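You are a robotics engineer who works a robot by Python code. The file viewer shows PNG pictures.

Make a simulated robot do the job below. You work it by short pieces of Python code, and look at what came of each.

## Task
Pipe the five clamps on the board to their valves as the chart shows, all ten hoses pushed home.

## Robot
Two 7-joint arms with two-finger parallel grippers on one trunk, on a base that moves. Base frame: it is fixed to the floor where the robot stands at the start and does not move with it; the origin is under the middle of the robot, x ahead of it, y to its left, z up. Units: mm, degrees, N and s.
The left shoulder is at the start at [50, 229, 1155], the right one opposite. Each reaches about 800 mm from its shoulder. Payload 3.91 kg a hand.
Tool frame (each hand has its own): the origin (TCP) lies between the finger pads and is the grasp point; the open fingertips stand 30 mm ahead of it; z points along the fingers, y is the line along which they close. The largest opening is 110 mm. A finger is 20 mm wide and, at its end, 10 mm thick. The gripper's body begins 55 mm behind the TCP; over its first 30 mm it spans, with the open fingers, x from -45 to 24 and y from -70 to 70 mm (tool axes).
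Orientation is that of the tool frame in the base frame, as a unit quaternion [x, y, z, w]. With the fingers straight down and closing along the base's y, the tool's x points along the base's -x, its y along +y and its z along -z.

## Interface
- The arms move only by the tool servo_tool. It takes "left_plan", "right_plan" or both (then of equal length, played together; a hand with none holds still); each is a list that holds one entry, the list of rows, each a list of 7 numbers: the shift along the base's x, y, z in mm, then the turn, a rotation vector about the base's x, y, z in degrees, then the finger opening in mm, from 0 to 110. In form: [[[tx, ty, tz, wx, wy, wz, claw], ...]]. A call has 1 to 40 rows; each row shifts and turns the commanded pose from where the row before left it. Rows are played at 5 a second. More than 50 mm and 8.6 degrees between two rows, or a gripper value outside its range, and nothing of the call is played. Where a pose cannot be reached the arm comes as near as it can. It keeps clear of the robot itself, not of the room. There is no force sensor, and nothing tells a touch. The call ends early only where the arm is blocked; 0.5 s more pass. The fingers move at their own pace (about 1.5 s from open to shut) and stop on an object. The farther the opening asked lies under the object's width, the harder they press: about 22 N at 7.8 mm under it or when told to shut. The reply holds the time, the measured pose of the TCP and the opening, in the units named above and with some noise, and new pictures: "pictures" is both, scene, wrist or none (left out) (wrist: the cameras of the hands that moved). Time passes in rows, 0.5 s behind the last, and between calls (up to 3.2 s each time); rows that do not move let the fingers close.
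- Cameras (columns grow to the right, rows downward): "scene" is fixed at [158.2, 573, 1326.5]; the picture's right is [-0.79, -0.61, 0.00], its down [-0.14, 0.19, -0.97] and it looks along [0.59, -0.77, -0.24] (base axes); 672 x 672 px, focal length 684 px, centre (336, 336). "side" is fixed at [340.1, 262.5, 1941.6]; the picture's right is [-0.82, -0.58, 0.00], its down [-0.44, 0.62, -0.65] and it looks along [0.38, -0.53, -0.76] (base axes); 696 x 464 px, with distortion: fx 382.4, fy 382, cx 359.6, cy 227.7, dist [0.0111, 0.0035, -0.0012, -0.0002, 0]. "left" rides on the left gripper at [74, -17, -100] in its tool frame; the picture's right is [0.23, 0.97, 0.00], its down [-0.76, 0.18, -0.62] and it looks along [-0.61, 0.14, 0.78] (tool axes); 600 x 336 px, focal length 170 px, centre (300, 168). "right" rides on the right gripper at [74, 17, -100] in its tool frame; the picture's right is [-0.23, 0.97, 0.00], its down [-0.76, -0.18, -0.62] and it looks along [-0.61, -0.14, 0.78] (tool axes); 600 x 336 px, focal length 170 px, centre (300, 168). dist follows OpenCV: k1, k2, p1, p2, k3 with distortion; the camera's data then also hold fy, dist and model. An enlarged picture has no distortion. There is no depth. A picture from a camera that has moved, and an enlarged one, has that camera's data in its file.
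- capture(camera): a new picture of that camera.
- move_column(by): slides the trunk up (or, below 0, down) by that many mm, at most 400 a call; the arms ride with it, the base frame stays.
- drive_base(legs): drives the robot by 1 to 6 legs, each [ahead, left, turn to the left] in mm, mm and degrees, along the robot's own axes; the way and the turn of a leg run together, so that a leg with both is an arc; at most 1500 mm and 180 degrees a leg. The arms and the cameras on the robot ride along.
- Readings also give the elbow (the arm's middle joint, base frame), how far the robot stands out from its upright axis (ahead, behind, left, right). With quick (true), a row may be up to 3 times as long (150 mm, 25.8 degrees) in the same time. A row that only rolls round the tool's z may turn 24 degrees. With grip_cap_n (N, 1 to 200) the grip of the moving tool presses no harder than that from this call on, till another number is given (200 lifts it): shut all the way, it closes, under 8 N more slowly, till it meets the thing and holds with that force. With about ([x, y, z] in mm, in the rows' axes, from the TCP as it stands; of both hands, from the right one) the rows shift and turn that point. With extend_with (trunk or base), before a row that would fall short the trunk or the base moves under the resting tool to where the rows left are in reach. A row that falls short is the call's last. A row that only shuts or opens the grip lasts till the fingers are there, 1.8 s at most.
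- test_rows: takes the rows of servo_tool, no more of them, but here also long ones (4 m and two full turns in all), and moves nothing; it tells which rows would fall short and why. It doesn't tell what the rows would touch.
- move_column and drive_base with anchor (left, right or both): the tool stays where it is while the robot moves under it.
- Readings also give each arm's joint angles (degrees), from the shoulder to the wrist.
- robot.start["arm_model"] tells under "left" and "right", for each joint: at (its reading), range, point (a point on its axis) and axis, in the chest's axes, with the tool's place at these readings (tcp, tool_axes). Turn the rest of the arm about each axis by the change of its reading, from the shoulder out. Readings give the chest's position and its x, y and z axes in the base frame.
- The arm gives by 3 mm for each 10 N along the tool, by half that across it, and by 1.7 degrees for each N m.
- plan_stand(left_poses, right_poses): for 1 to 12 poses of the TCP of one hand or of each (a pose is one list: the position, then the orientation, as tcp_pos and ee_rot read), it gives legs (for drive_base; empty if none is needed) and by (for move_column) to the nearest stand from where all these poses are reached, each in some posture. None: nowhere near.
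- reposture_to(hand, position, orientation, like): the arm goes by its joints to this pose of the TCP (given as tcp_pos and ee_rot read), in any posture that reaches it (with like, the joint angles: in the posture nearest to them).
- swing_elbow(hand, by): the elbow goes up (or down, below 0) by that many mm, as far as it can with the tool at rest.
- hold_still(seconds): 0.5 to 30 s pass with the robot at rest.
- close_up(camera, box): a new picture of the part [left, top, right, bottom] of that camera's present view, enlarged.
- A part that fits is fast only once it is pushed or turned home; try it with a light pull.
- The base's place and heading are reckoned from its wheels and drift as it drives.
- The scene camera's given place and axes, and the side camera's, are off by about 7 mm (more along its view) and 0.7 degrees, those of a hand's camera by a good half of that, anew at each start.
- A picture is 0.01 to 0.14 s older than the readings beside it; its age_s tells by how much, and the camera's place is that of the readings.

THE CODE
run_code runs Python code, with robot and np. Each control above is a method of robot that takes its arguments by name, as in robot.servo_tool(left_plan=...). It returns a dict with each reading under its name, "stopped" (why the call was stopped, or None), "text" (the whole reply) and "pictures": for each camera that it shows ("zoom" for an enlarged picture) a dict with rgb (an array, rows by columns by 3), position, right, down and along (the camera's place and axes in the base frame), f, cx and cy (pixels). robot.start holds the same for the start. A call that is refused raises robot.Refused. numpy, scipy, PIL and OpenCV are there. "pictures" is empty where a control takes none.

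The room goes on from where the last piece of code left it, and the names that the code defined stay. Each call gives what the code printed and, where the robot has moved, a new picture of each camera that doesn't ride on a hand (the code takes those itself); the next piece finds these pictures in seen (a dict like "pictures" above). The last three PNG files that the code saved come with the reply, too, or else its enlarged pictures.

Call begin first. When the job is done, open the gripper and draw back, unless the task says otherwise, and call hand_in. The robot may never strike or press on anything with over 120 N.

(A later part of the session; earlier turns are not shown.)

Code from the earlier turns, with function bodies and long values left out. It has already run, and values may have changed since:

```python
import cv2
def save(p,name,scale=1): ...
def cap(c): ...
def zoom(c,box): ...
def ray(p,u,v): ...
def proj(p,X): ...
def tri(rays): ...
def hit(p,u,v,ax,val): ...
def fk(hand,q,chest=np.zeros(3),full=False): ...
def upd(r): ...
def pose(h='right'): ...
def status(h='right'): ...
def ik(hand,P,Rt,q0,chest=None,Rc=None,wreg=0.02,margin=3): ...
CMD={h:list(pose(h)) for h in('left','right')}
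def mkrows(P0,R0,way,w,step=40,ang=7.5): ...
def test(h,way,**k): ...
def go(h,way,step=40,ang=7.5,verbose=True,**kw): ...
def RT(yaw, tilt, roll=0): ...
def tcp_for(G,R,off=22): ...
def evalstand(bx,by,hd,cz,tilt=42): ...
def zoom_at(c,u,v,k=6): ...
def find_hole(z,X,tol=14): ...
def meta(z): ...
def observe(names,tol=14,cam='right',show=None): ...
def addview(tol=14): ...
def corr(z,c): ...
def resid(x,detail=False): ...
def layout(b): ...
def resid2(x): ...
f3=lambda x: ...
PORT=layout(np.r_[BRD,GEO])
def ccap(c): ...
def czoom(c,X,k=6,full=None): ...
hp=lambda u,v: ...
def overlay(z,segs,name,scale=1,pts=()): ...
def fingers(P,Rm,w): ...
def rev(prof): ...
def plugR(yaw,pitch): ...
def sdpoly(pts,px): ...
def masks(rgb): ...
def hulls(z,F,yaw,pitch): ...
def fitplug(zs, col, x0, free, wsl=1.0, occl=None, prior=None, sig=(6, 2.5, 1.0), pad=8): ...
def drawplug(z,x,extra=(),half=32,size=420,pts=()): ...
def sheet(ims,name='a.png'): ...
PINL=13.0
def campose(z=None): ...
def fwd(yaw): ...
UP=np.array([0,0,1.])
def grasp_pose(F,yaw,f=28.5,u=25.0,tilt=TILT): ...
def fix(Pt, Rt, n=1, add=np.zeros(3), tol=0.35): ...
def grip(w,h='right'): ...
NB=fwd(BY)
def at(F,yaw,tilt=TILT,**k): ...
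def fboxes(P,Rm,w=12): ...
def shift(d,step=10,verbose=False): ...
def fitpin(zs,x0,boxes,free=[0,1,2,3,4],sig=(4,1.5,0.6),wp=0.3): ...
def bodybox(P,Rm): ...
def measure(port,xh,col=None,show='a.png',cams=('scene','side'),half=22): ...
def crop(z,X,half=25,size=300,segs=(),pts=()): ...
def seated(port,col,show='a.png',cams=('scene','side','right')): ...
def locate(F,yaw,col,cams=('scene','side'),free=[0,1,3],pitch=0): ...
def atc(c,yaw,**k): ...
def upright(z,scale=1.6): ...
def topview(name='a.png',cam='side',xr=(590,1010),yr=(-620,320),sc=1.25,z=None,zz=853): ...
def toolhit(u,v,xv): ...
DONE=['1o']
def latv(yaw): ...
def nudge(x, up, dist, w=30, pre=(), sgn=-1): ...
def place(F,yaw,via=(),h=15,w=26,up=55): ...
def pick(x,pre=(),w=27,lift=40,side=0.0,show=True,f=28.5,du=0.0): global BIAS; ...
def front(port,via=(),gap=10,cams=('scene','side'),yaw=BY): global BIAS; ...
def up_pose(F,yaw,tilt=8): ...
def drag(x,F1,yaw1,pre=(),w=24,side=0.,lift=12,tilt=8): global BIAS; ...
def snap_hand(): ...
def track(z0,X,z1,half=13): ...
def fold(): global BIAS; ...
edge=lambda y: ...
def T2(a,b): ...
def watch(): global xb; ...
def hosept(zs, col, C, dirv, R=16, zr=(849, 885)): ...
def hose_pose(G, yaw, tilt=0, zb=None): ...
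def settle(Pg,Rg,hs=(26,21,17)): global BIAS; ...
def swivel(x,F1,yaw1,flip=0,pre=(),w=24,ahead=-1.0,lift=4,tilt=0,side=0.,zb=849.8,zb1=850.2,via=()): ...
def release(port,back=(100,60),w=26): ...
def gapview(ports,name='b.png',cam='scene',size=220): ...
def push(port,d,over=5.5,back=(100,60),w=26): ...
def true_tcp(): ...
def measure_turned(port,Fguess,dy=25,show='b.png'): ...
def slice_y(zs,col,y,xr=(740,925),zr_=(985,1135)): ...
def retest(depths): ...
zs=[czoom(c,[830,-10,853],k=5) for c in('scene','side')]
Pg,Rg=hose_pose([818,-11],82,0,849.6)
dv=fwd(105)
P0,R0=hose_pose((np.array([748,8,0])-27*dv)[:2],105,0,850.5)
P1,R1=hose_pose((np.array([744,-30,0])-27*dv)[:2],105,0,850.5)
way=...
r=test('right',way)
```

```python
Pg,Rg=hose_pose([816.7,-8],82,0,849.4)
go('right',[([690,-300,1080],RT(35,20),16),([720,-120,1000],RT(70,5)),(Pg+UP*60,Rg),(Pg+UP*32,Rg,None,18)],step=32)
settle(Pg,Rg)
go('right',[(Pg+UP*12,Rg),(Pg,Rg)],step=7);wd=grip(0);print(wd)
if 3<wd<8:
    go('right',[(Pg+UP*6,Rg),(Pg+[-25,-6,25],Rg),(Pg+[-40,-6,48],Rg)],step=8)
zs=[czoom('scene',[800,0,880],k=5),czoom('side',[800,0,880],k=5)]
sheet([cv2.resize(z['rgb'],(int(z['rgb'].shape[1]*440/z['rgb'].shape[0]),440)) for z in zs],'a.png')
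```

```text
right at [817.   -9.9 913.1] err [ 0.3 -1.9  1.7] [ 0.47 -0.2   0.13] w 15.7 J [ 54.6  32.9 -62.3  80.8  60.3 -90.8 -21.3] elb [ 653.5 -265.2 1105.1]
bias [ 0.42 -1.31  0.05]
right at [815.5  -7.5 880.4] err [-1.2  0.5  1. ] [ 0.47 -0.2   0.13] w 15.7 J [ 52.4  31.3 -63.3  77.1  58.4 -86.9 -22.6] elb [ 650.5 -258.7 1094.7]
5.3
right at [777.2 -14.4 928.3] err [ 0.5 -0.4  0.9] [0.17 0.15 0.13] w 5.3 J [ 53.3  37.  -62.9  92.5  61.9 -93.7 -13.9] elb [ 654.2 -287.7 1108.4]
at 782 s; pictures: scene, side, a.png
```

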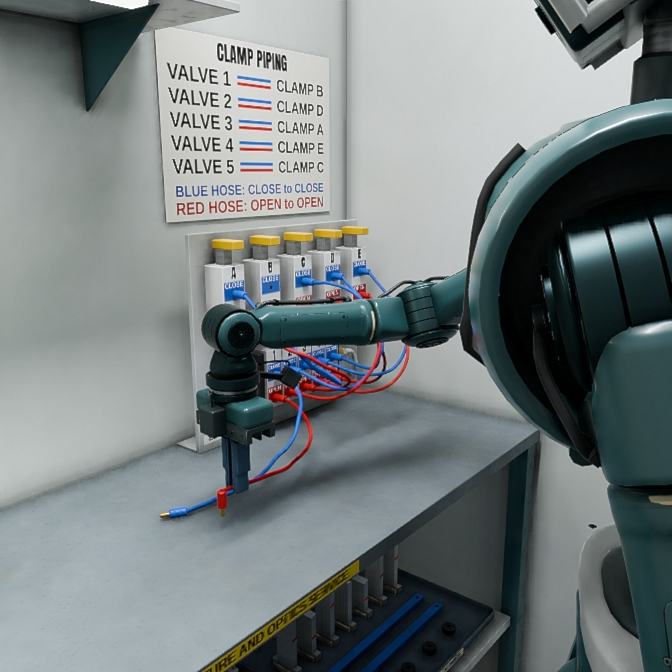

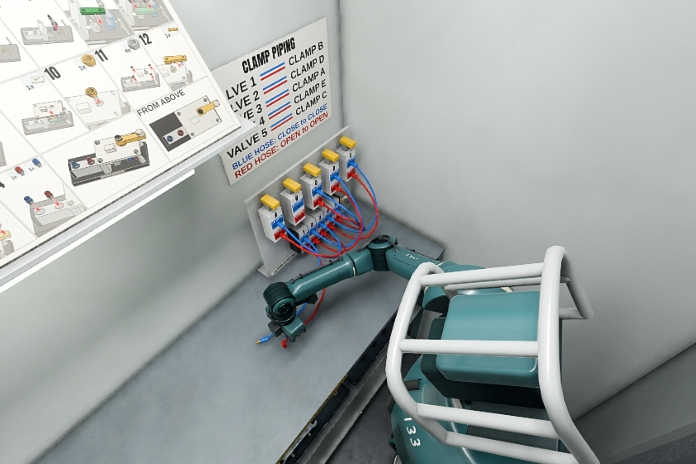

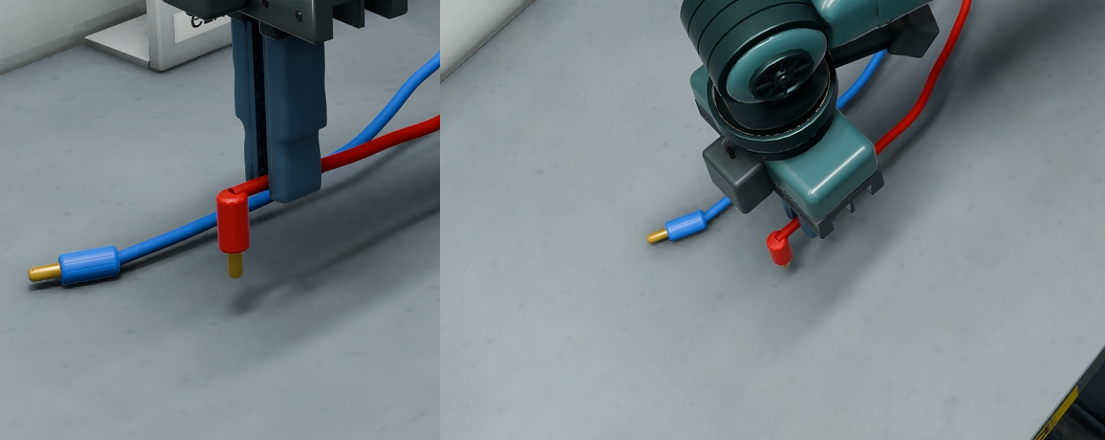

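```python
dv=fwd(98)
P0,R0=hose_pose((np.array([756,12,0])-25*dv)[:2],98,0,850.0)
P1,R1=hose_pose((np.array([748,-27,0])-25*dv)[:2],98,0,850.0)
go('right',[(P0+UP*46,R0)],step=10,ang=5);upd(robot.hold_still(seconds=1.0))
go('right',[(P0+UP*34,R0),(0.5*(P0+P1)+UP*25,R0),(P1+UP*10,R1),(P1+UP*1,R1)],step=5);upd(robot.hold_still(seconds=0.5))
Pe,Re=CMD['right'][0].copy(),CMD['right'][1].copy()
go('right',[(Pe,Re,w_) for w_ in(8.5,8.5,8.5,8.5,12,12,12,15,15,18,24,24)],verbose=False)
go('right',[(Pe+UP*60,Re)],step=15)
way=[([700,-160,1000],RT(80,30))]
r=test('right',way);print(r['text'][:200]);assert 'every row' in r['text']
go('right',way,step=30);upd(robot.hold_still(seconds=1.0))
x,c,zs=locate([752,-4],80,'r',cams=('scene','side'),free=[0,1,3]);print(x,c)
sheet([drawplug(z,x,half=45,size=400) for z in zs],'a.png')
```

```text
right at [760.9 -12.7 928.2] err [1.42 0.06 2.2 ] [0.24 0.1  0.11] w 5.3 J [ 53.5  38.1 -65.1  96.3  62.4 -93.2 -26.4] elb [ 648.8 -290.8 1110.9]
right at [753.  -52.  883.6] err [ 1.52 -0.24  2.6 ] [0.15 0.17 0.03] w 5.3 J [ 47.5  43.7 -65.9  97.6  60.1 -86.6 -29.2] elb [ 628.9 -326.4 1103.4]
right at [752.1 -51.6 943.3] err [0.62 0.16 2.3 ] [0.24 0.1  0.03] w 23.5 J [ 51.9  45.5 -62.6 103.3  64.8 -94.  -26.9] elb [ 636.  -331.5 1120.7]
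every row is in reach
every row is in reach
right at [ 699.4 -161.5 1002.3] err [-0.6 -1.5  2.3] [ 0.2  -0.08 -0.1 ] w 23.5 J [ 28.4  92.1 -48.2 126.8  94.6 -45.8 -30.3] elb [ 512.6 -487.1 1258. ]
[748.23 -25.39 854.8   84.9    0.  ] 603.8436365424296
at 795 s; pictures: scene, side, a.png
```

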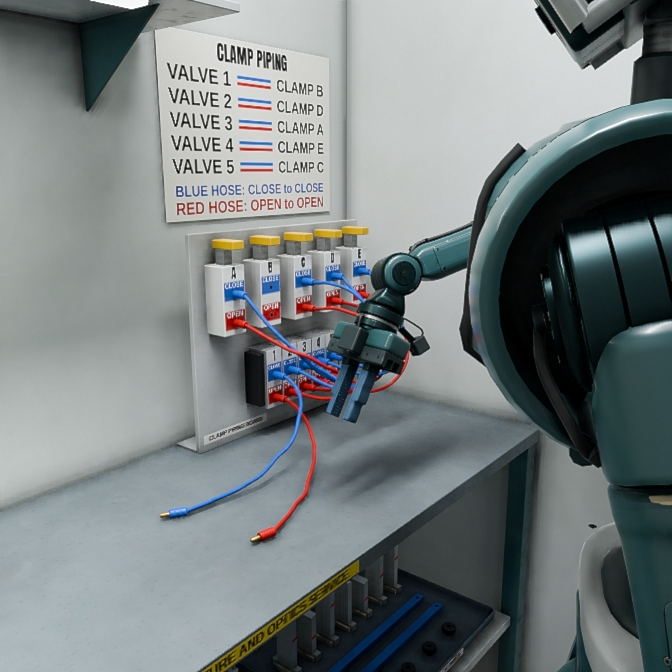

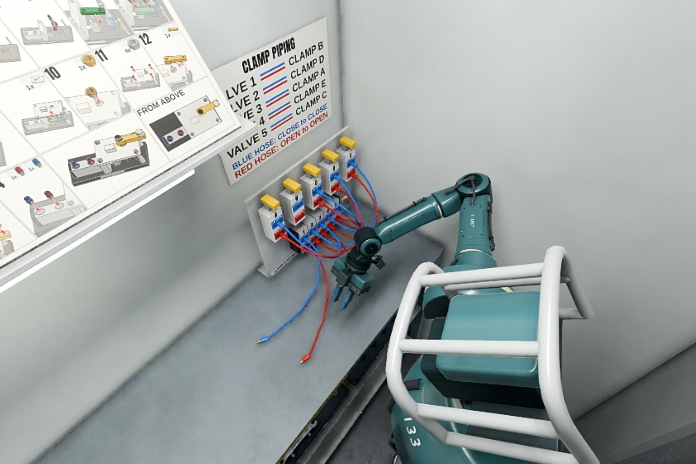

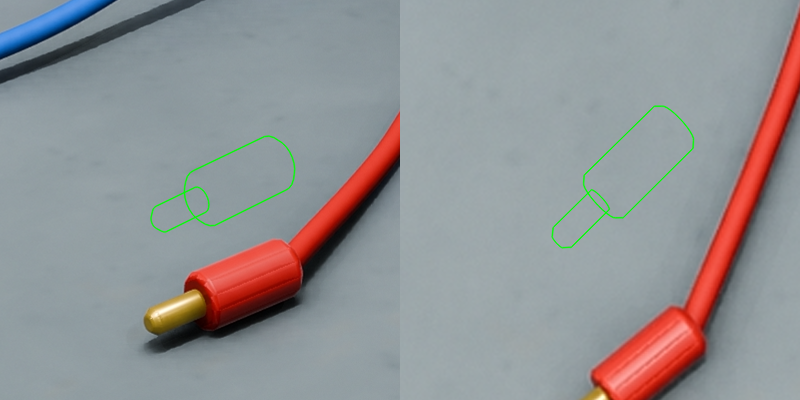

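```python
g=T2((260,537),(304,359));print(g)
g=g[0] if isinstance(g,tuple) else g
x,c,zs=locate([g[0],g[1]],80,'r',cams=('scene','side'),free=[0,1,3]);print(x,c)
sheet([drawplug(z,x,half=35,size=400) for z in zs],'a.png')
```

```text
(array([719.75,   2.13, 852.  ]), [1.3, 1.3])
[717.27   7.97 854.8   78.45   0.  ] 22.103760372315882
at 795 s; pictures: a.png
```

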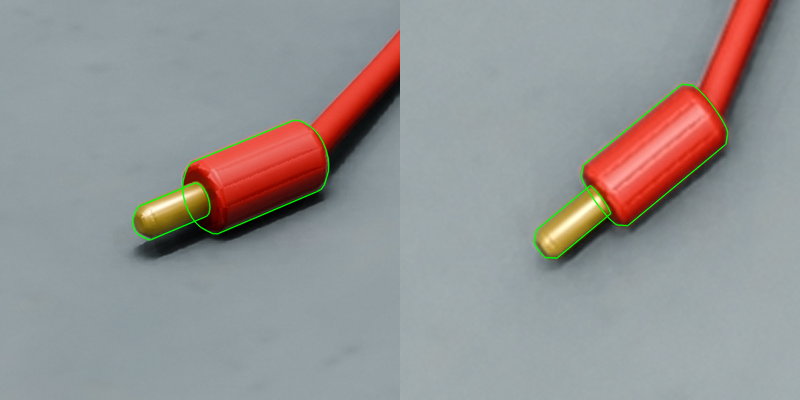

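```python
Pt,Rg=at(x[:3],x[3],f=30.3)
via=[at([715,-30,925],70),at([715,-130,975],50),at([735,-230,1040],20),at([790,-271,1088],-2),at([860,-271,1082],-2)]
r=test('right',[(Pt+UP*55,Rg),(Pt,Rg)]+via);print(r['text'][:400])
if 'every row' in r['text']:
    pick(x,lift=30,f=30.3,w=24,du=-0.4);fold();status()
```

```text
every row is in reach
every row is in reach
right at [710.5 -21.1 912.5] err [-0.7   0.62  1.1 ] [-0.01 -0.14 -0.01] w 23.5 J [ 29.8  59.4 -56.4 115.7  63.4 -45.6 -11.5] elb [ 567.2 -406.1 1108.4]
bias [-0.4   0.59  1.52] down err [ 2.2  -0.38  0.3 ]
width 11.6
right tcp [711.5, -22.5, 910.7] q [-0.597, 0.733, 0.205, 0.253] w 11.6 J [29.5, 59.4, -56.3, 115.1, 63.9, -45.2, -12.4] elb [568.1, -408.9, 1106.5] chest [263.0, -3.0, 1253.8] t 801.3
at 801 s; pictures: scene, side, p.png
```

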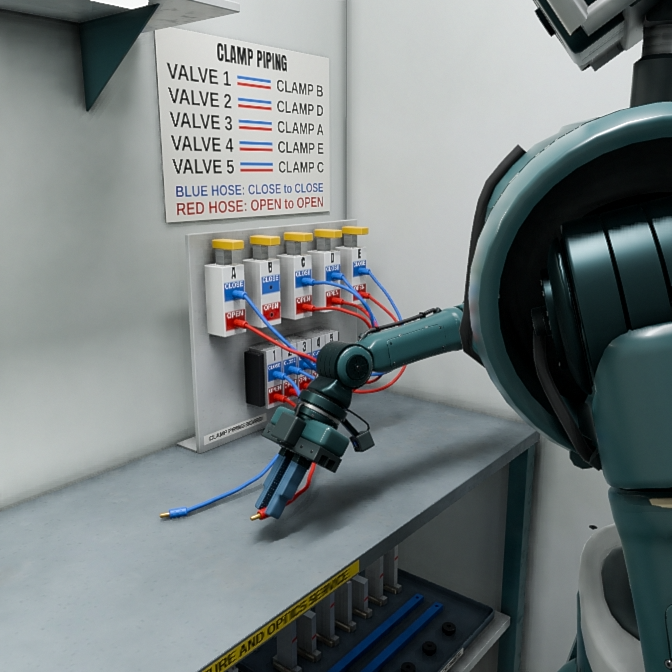

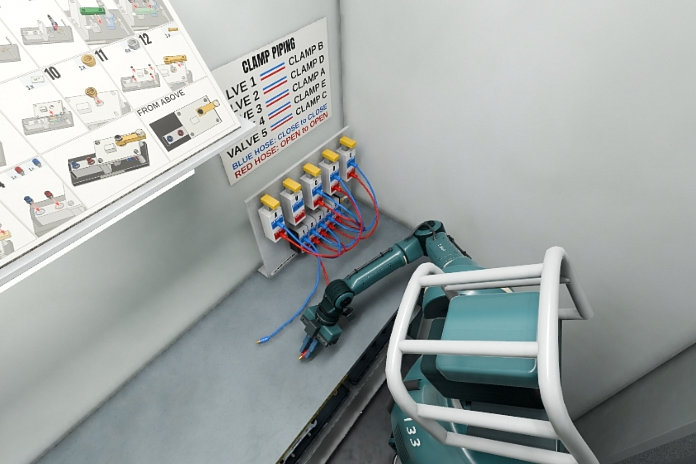

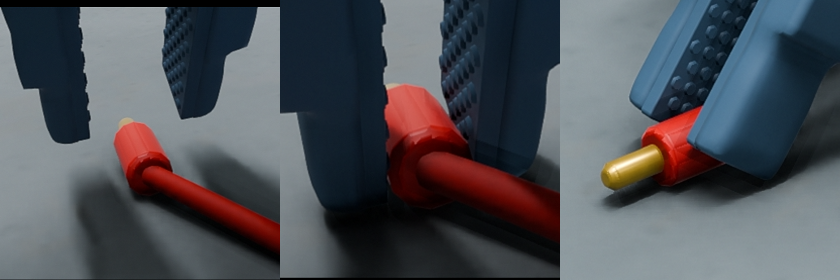

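```python
go('right',via[:4],step=20,ang=6)
z1=zoom('scene',[200,230,420,450]);z2=zoom('side',[255,165,395,305])
sheet([cv2.resize(z['rgb'],(int(z['rgb'].shape[1]*560/z['rgb'].shape[0]),560)) for z in (z1,z2)],'a.png')
```

```text
right at [ 761.5 -270.2 1113.4] err [-0.02 -0.19  0.4 ] [-0.17 -0.32  0.  ] w 11.6 J [ 30.2 111.  -37.7 136.8  60.1 -56.2  73.4] elb [ 459.4 -491.8 1348.3]
at 806 s; pictures: scene, side, a.png
```

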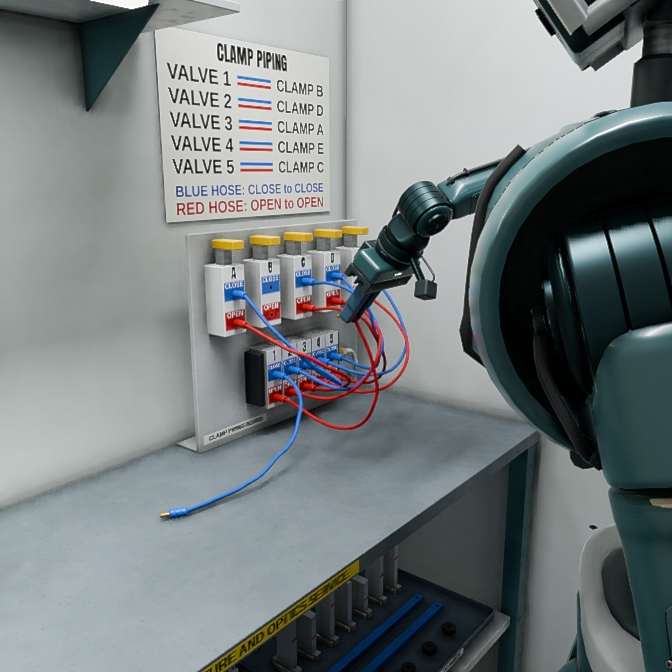

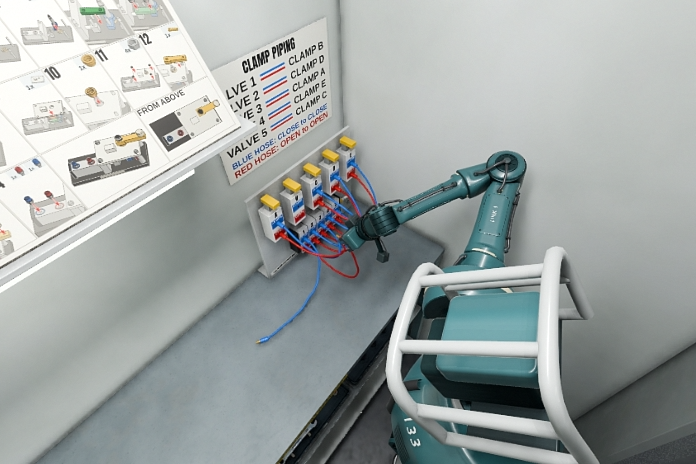

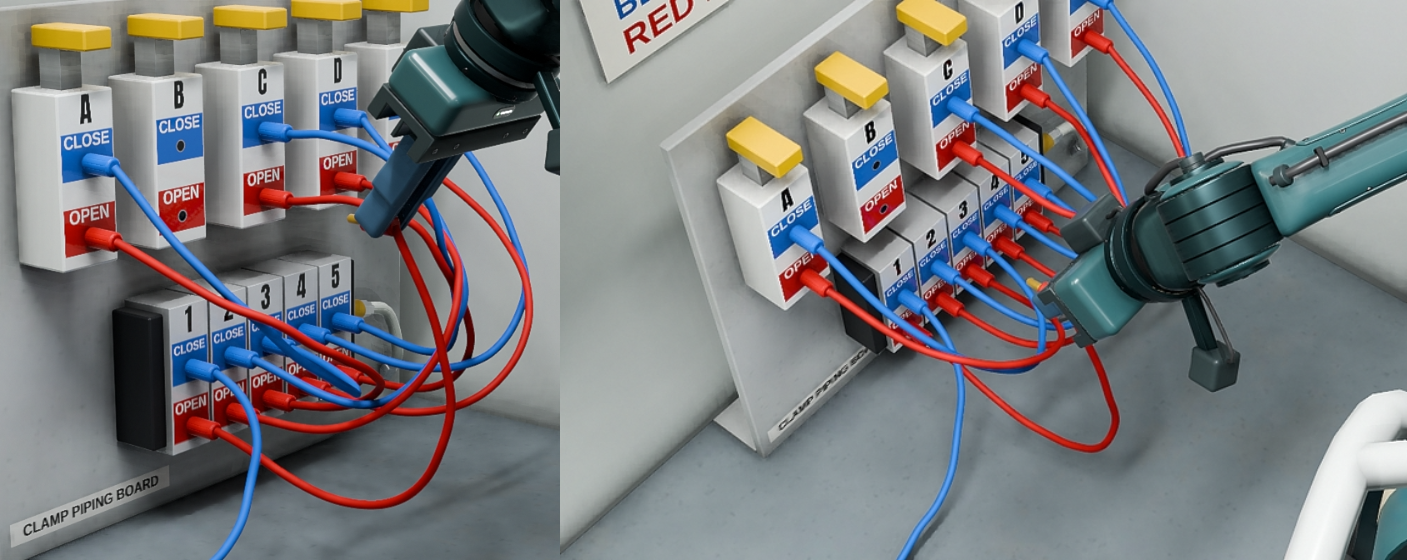

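```python
x,d=front('Bo',via=via[4:]);fold();status();print(x,d)
off=measure_turned('Bo',x[:3].copy())
d2=CMD['right'][0]+off+NB*PINL-PORT['Bo'];print('d',d,'d2',d2)
```

```text
right at [ 865.4 -269.8 1098.8] err [0.72 0.79 0.45] [-0.24 -0.17 -0.34] w 11.6 J [ 27.7  82.9 -24.9 114.5  55.4 -71.3  53.5] elb [ 532.1 -474.4 1222.3]
tip gap 12.01 left -1.19 up 1.12 yaw -1.8 pitch 0.0 cost 2.8 F-TCP [ 27.5   -1.05 -24.92]
bias [ 0.75  0.49 -0.83] F-trueTCP [ 26.75  -1.54 -24.09]
right tcp [891.4, -272.5, 1098.4] q [0.016, 0.945, -0.007, 0.327] w 11.6 J [32.2, 76.6, -25.3, 108.2, 53.6, -74.2, 47.7] elb [549.3, -459.2, 1194.0] chest [263.0, -3.0, 1253.8] t 810.1
[ 919.42 -273.   1074.26   -1.77    0.02] [-12.04  -0.82   1.12]
turned: F-cmd [ 28.29  -0.64 -24.68] [23.13  0.57] 3.3068745578119403 read-cmd [-1.07  0.14 -0.19]
back: read-cmd [-0.52 -0.53 -0.23]
d [-12.04  -0.82   1.12] d2 [-10.51   0.08   0.52]
at 815 s; pictures: scene, side, a.png, b.png
```

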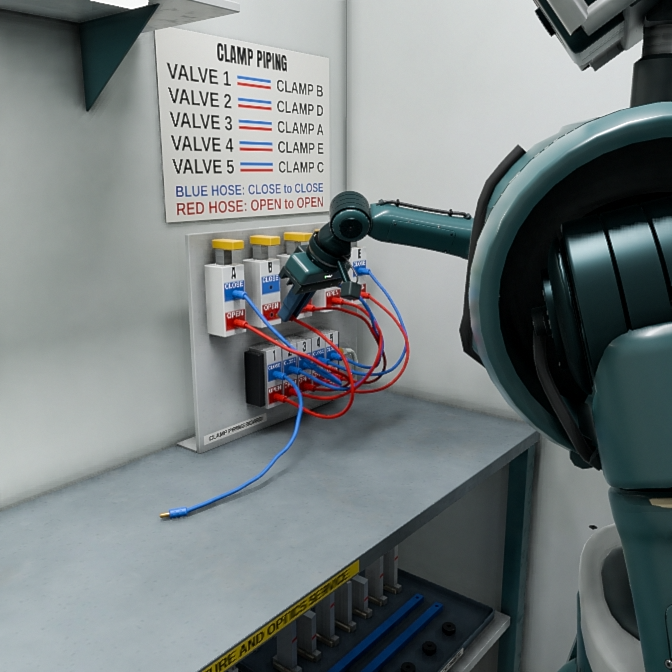

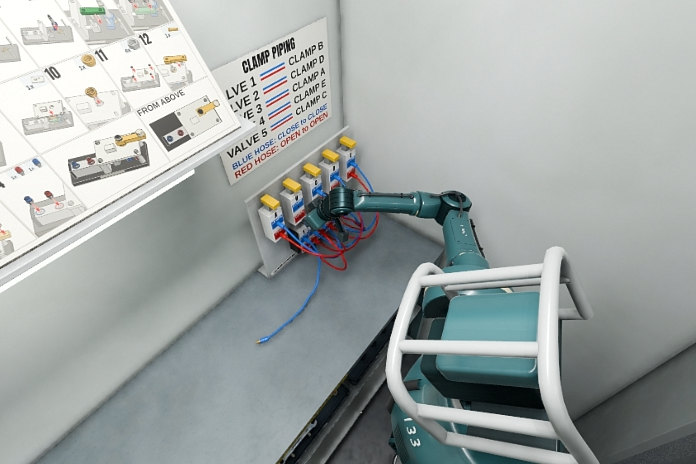

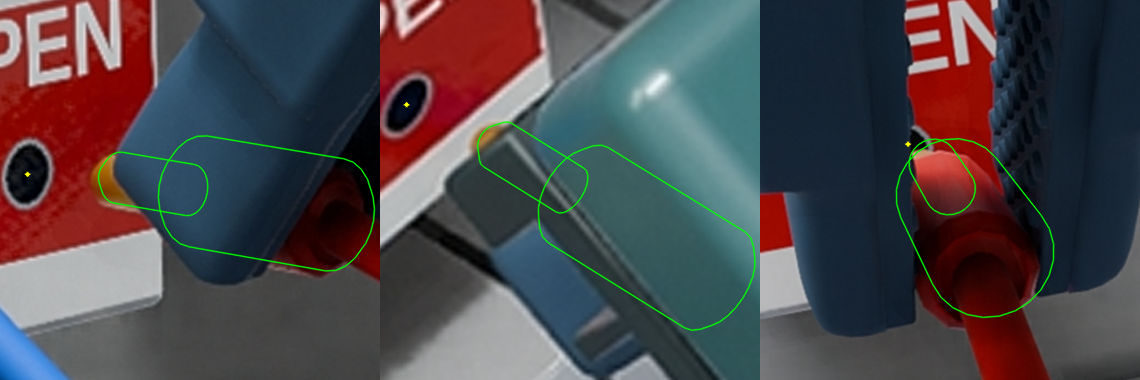

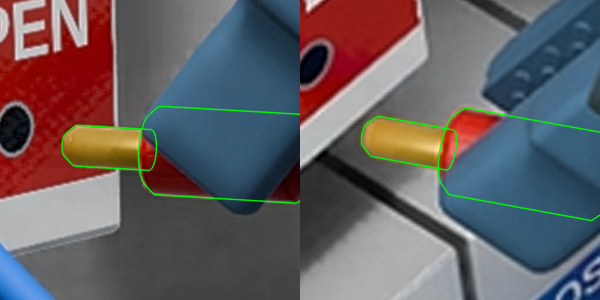

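```python
ok=push('Bo',d2);status()
if ok:
    DONE.append('Bo');gapview(['Ao','Bo','Co','Do'],size=280)
```

```text
cmd depth 4.5 true 3.00 up 0.51 readdefl -1.0
  cmd depth 18.5 true 13.96 up 0.73 readdefl -5.1
  cmd depth 13.2 true 13.30 up 0.24 readdefl 0.3
  cmd depth 11.0 true 12.93 up -0.28 readdefl 2.3
  cmd depth 13.2 true 12.57 up -0.27 readdefl 0.1
Bo home and holds
right tcp [818.3, -268.9, 1158.0] q [0.015, 0.945, -0.007, 0.326] w 25.4 J [29.1, 97.0, -21.8, 124.2, 67.4, -71.0, 58.4] elb [501.0, -487.5, 1292.4] chest [262.8, -2.7, 1253.7] t 821.4
at 821 s; pictures: scene, side, s.png, b.png
```

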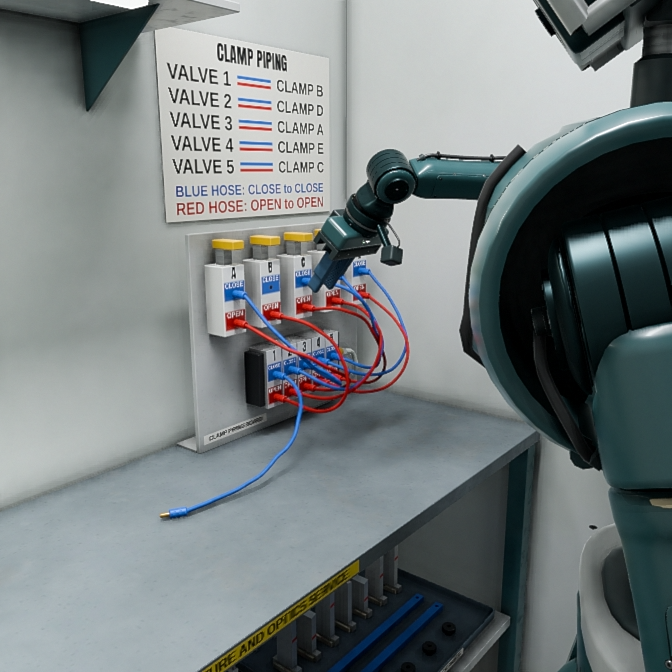

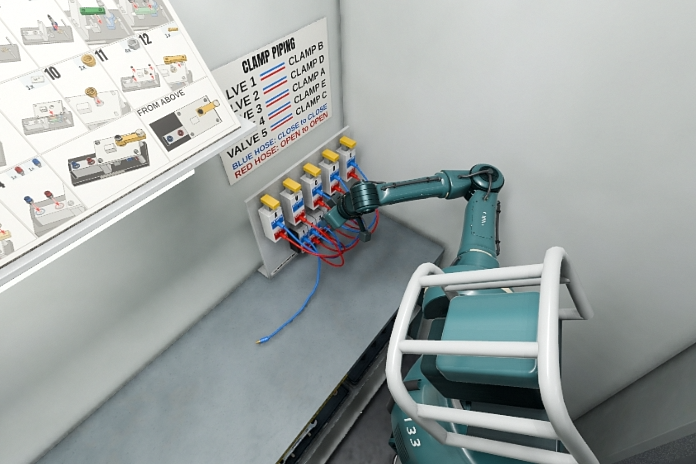

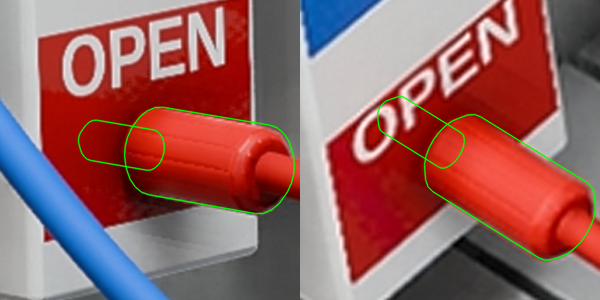

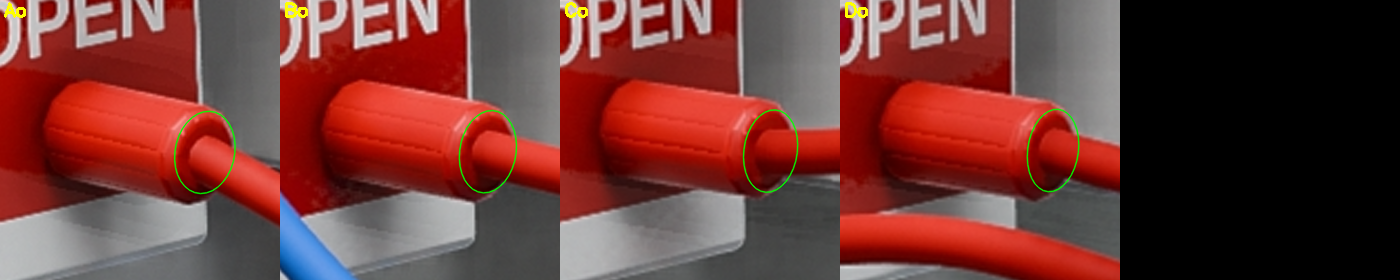

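```python
x,c,zs=locate([861,37],60,'b',cams=('scene','side'),free=[0,1,3]);print(x,c)
sheet([drawplug(z,x,half=35,size=400) for z in zs],'a.png')
Pt,Rg=at(x[:3],x[3],f=30.2)
pre=[([770,-220,1150],RT(15,38)),([760,-100,1060],RT(50,38))]
via=[at([800,15,925],65),at([745,-100,990],50),at([735,-220,1070],20),at([790,-268,1125],-2),at([860,-271,1128],-2)]
r=test('right',pre+[(Pt+UP*55,Rg),(Pt,Rg)]);print(r['text'][:400])
r=test('right',pre+[(Pt,Rg)]+via);print(r['text'][:400])
```

```text
[859.29  37.15 854.8   58.84   0.  ] 54.78741952112307
every row is in reach
every row is in reach
right hand would fall short: row 9 (row 9: joint 4 at its end (1 is at the shoulder); short by 22.0 mm and 5.0 degrees; another posture of the arm reaches the last pose; with extend_with the robot looks for a place from which the rows are in reach)
right hand would fall short: row 9 (row 9: joint 4 at its end (1 is at the shoulder); short by 22.0 mm and 5.0 degrees; another posture of the arm reaches the last pose; with extend_with the robot looks for a place from which the rows are in reach)
at 821 s; pictures: scene, side, a.png
```

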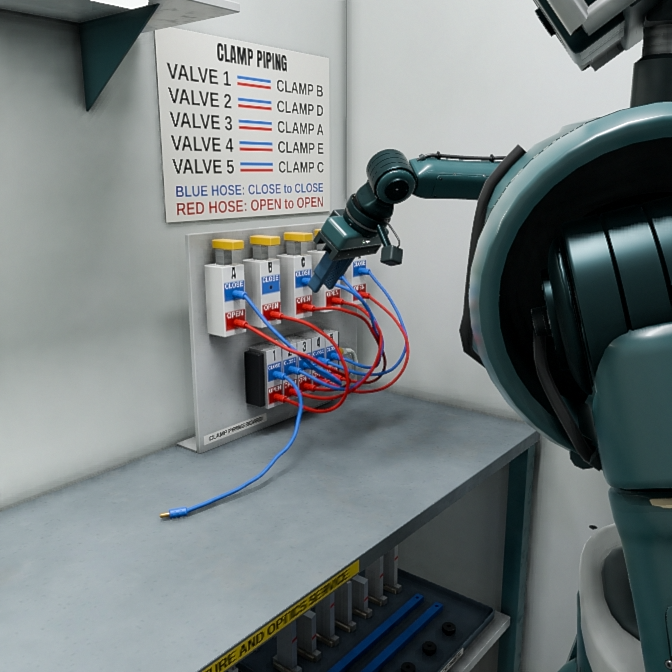

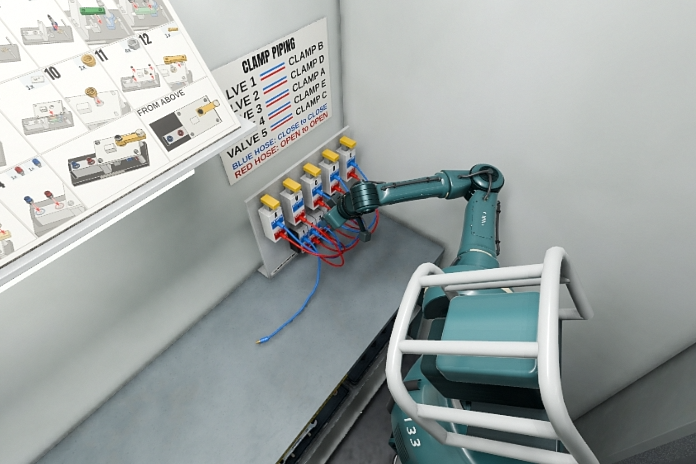

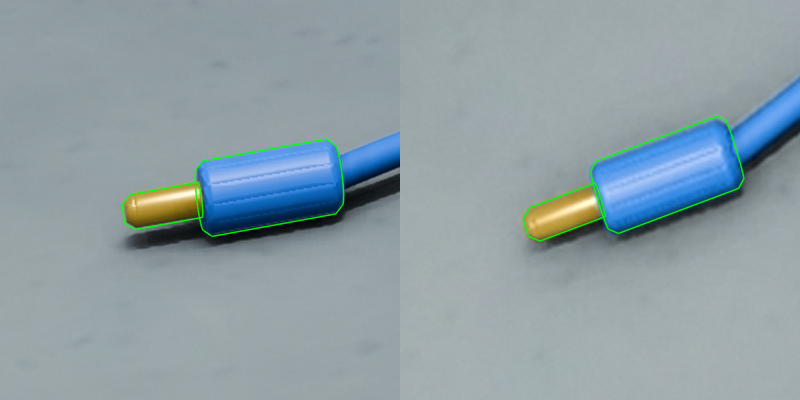

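```python
via=[at([815,15,930],62),at([780,-100,1010],48),at([785,-200,1090],20),at([820,-265,1125],-2),at([860,-271,1128],-2)]
r=test('right',pre+[(Pt,Rg)]+via);print(r['text'][:400])
if 'every row' in r['text']:
    pick(x,pre=pre,lift=30,f=30.2,w=24,du=-0.4);fold();status()
```

```text
every row is in reach
every row is in reach
right at [843.5  10.9 912.1] err [-0.16 -0.4   0.7 ] [-0.   -0.16 -0.12] w 24.4 J [ 35.4  41.3 -47.2  92.3  54.3 -53.3  -3.7] elb [ 600.1 -330.2 1067.7]
bias [-0.17  0.05  0.53] down err [-0.16  0.7  -0.3 ]
width 11.6
right tcp [843.8, 11.6, 909.9] q [-0.463, 0.824, 0.159, 0.285] w 11.6 J [35.2, 41.1, -47.1, 91.8, 54.4, -53.2, -4.1] elb [599.5, -326.7, 1068.4] chest [261.9, -1.9, 1256.8] t 829.1
at 829 s; pictures: scene, side, p.png
```

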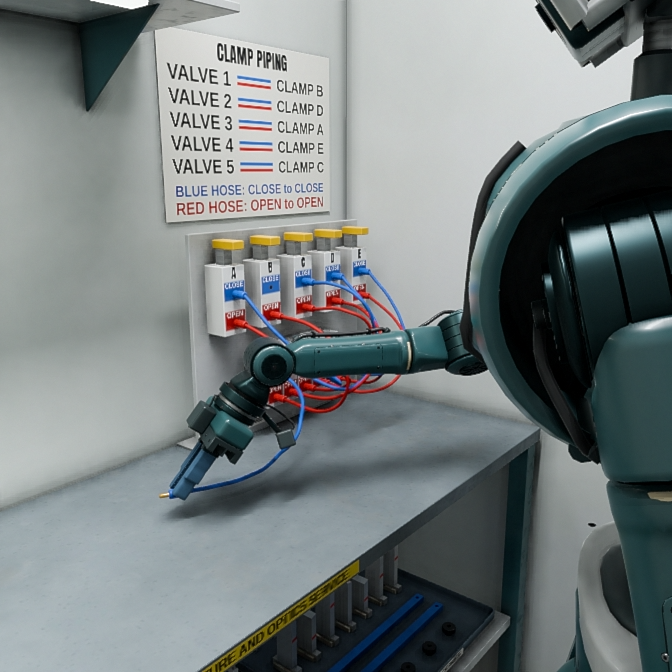

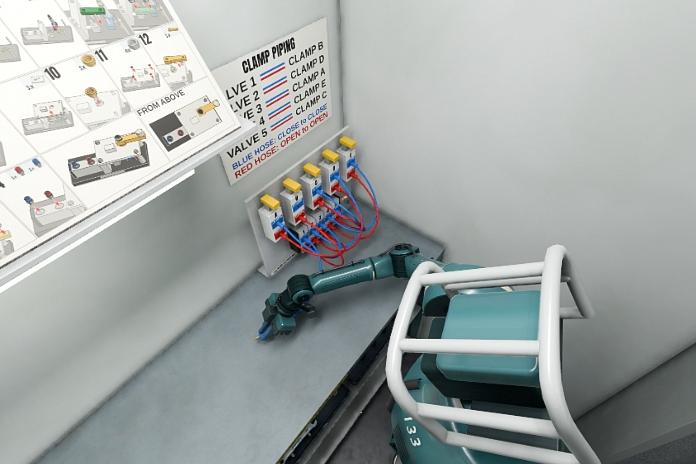

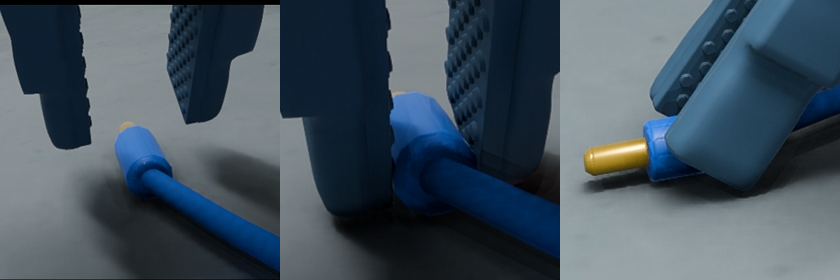

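```python
r=test('right',via);assert 'every row' in r['text'],r['text']
go('right',via[:4],step=20,ang=6)
x,d=front('Bc',via=via[4:]);fold();status();print(x,d)
off=measure_turned('Bc',x[:3].copy())
d2=CMD['right'][0]+off+NB*PINL-PORT['Bc'];print('d',d,'d2',d2)
```

```text
every row is in reach
right at [ 790.7 -266.2 1150.8] err [-0.82 -2.19  0.8 ] [-0.09 -0.32 -0.21] w 11.6 J [ 28.  105.  -26.  130.2  67.3 -64.   65.4] elb [ 479.1 -488.8 1330.4]
right at [ 863.9 -273.4 1146.7] err [-0.78 -2.81  0.35] [-0.13 -0.43 -0.3 ] w 11.6 J [ 26.5  78.  -11.6 114.1  57.4 -82.4  47.1] elb [ 542.4 -464.4 1202.6]
tip gap 10.10 left -0.28 up 0.76 yaw -1.8 pitch 0.2 cost 0.2 F-TCP [ 28.47  -2.34 -24.33]
bias [-0.21 -1.66  0.15] F-trueTCP [ 28.69  -0.68 -24.48]
right tcp [892.7, -270.7, 1146.7] q [0.016, 0.944, -0.007, 0.329] w 11.6 J [34.9, 71.1, -16.1, 107.6, 53.5, -85.4, 41.8] elb [561.1, -445.8, 1179.8] chest [263.5, -3.6, 1254.5] t 838.0
[ 921.36 -272.15 1121.86   -1.81    0.17] [-10.11   0.03   0.76]
turned: F-cmd [ 28.65   0.34 -24.91] [22.82 -0.7 ] 3.6960640226580317 read-cmd [-0.28  0.83  0.62]
back: read-cmd [-0.62  1.55 -0.82]
d [-10.11   0.03   0.76] d2 [-10.15   1.06   0.29]
at 842 s; pictures: scene, side, a.png, b.png
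```

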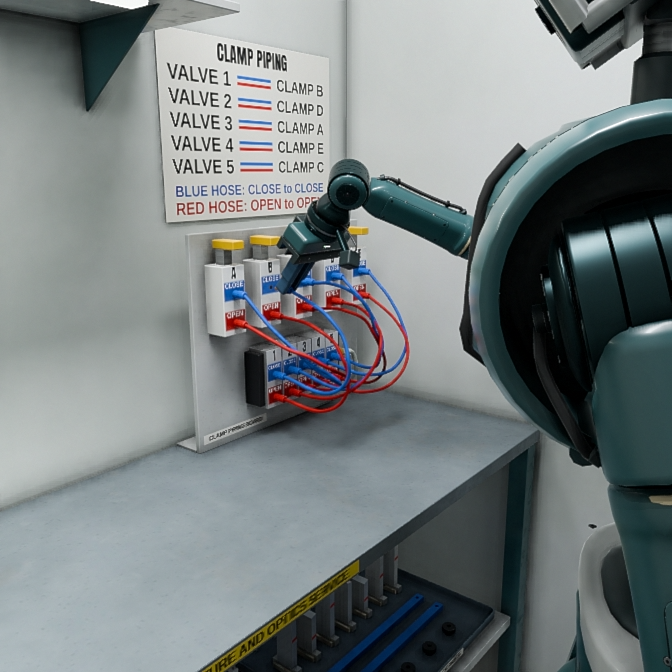

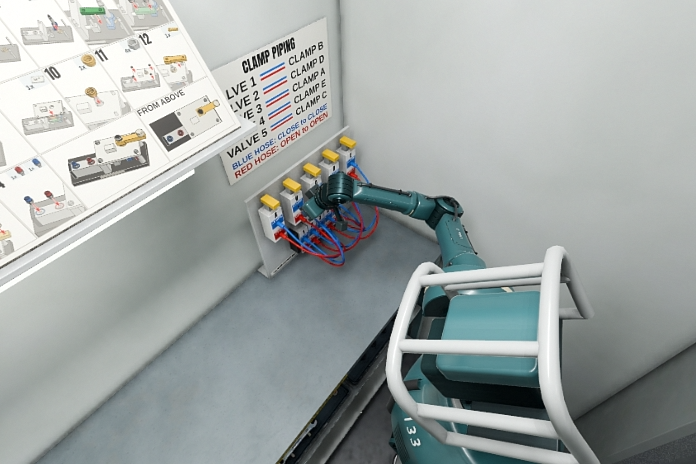

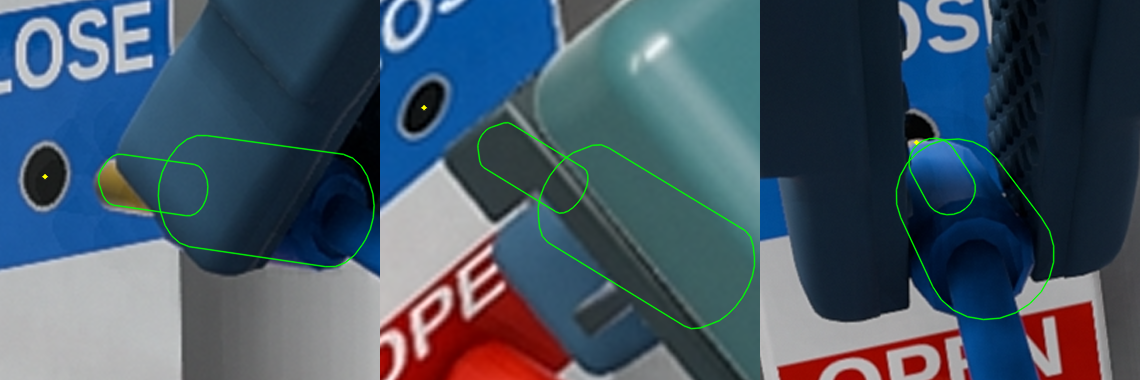

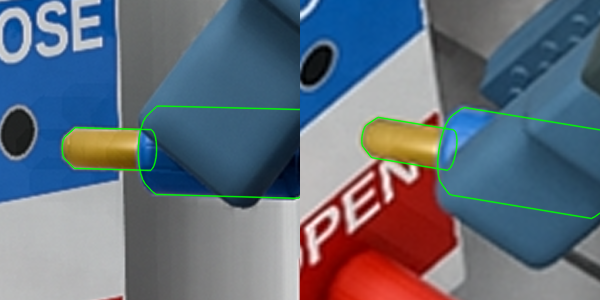

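```python
ok=push('Bc',d2+[0,0.2,0]);status()
if ok:
    DONE.append('Bc');gapview(['Ac','Bc','Cc','Dc'],size=280)
```

```text
cmd depth 4.5 true 3.63 up 0.33 readdefl -2.1
  cmd depth 18.5 true 14.41 up 1.32 readdefl -4.2
  cmd depth 13.6 true 13.83 up 0.84 readdefl 0.7
  cmd depth 11.4 true 13.39 up 0.44 readdefl 2.7
  cmd depth 13.6 true 13.54 up 0.53 readdefl 0.6
Bc home and holds
right tcp [817.2, -268.6, 1202.1] q [0.016, 0.945, -0.006, 0.327] w 25.9 J [28.2, 91.0, -8.5, 121.9, 70.5, -83.4, 52.9] elb [515.7, -487.4, 1265.4] chest [263.5, -3.4, 1254.0] t 849.4
at 849 s; pictures: scene, side, s.png, b.png
```

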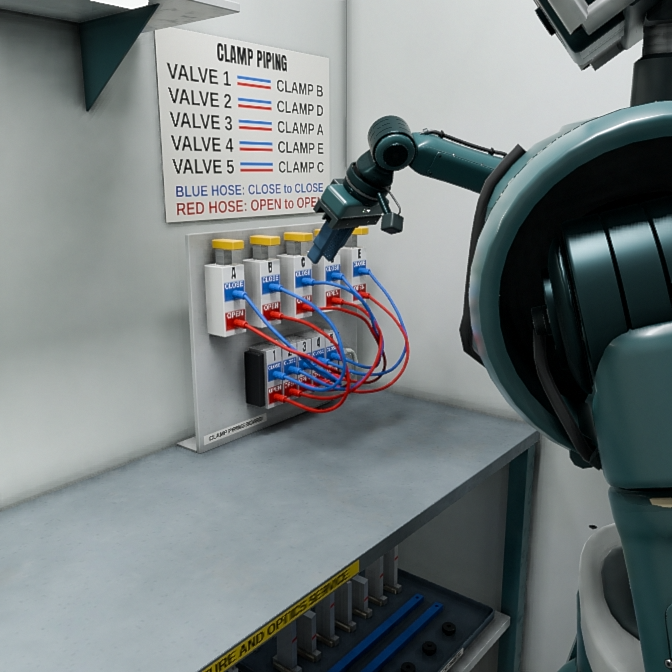

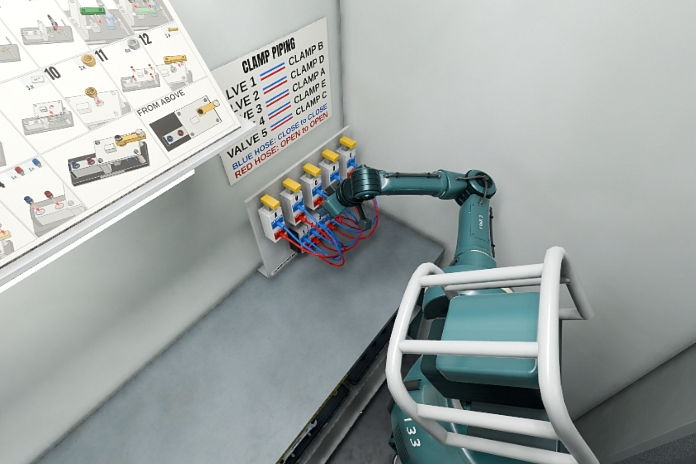

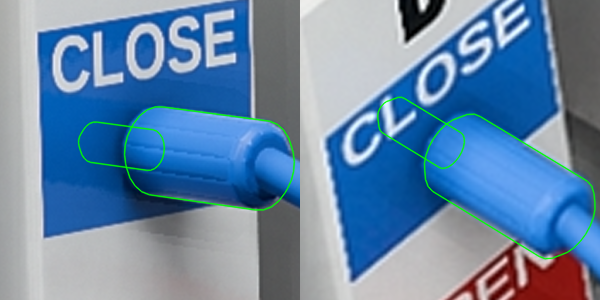

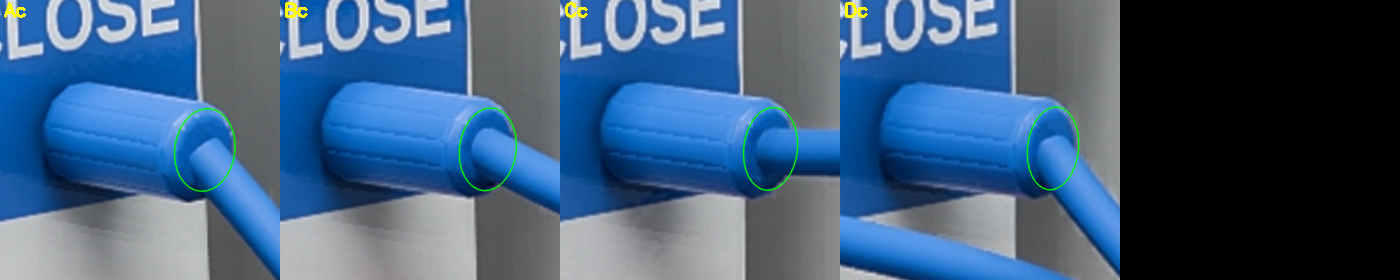

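```python
way=[([760,-380,1200],RT(5,33)),([700,-450,1170],RT(10,28))]
r=test('right',way);assert 'every row' in r['text'],r['text']
go('right',way,step=30);upd(robot.hold_still(seconds=3))
allp=[k+'c' for k in 'ABCDE']+[k+'o' for k in 'ABCDE']+[k+'c' for k in '12345']+[k+'o' for k in '12345']
gapview(allp,name='a.png',cam='scene',size=230)
gapview(allp,name='b.png',cam='side',size=230)
z=zoom('scene',[150,25,350,225]);save(z['rgb'],'c.png')
```

```text
every row is in reach
right at [ 698.5 -448.7 1171.2] err [-1.5  1.3  1.2] [-0.06 -0.47 -0.1 ] w 25.9 J [ 61.4 133.9 -64.3 116.9 110.6 -56.7  -3.4] elb [ 309.5 -480.5 1357.6]
at 855 s; pictures: scene, side, a.png, b.png, c.png
```

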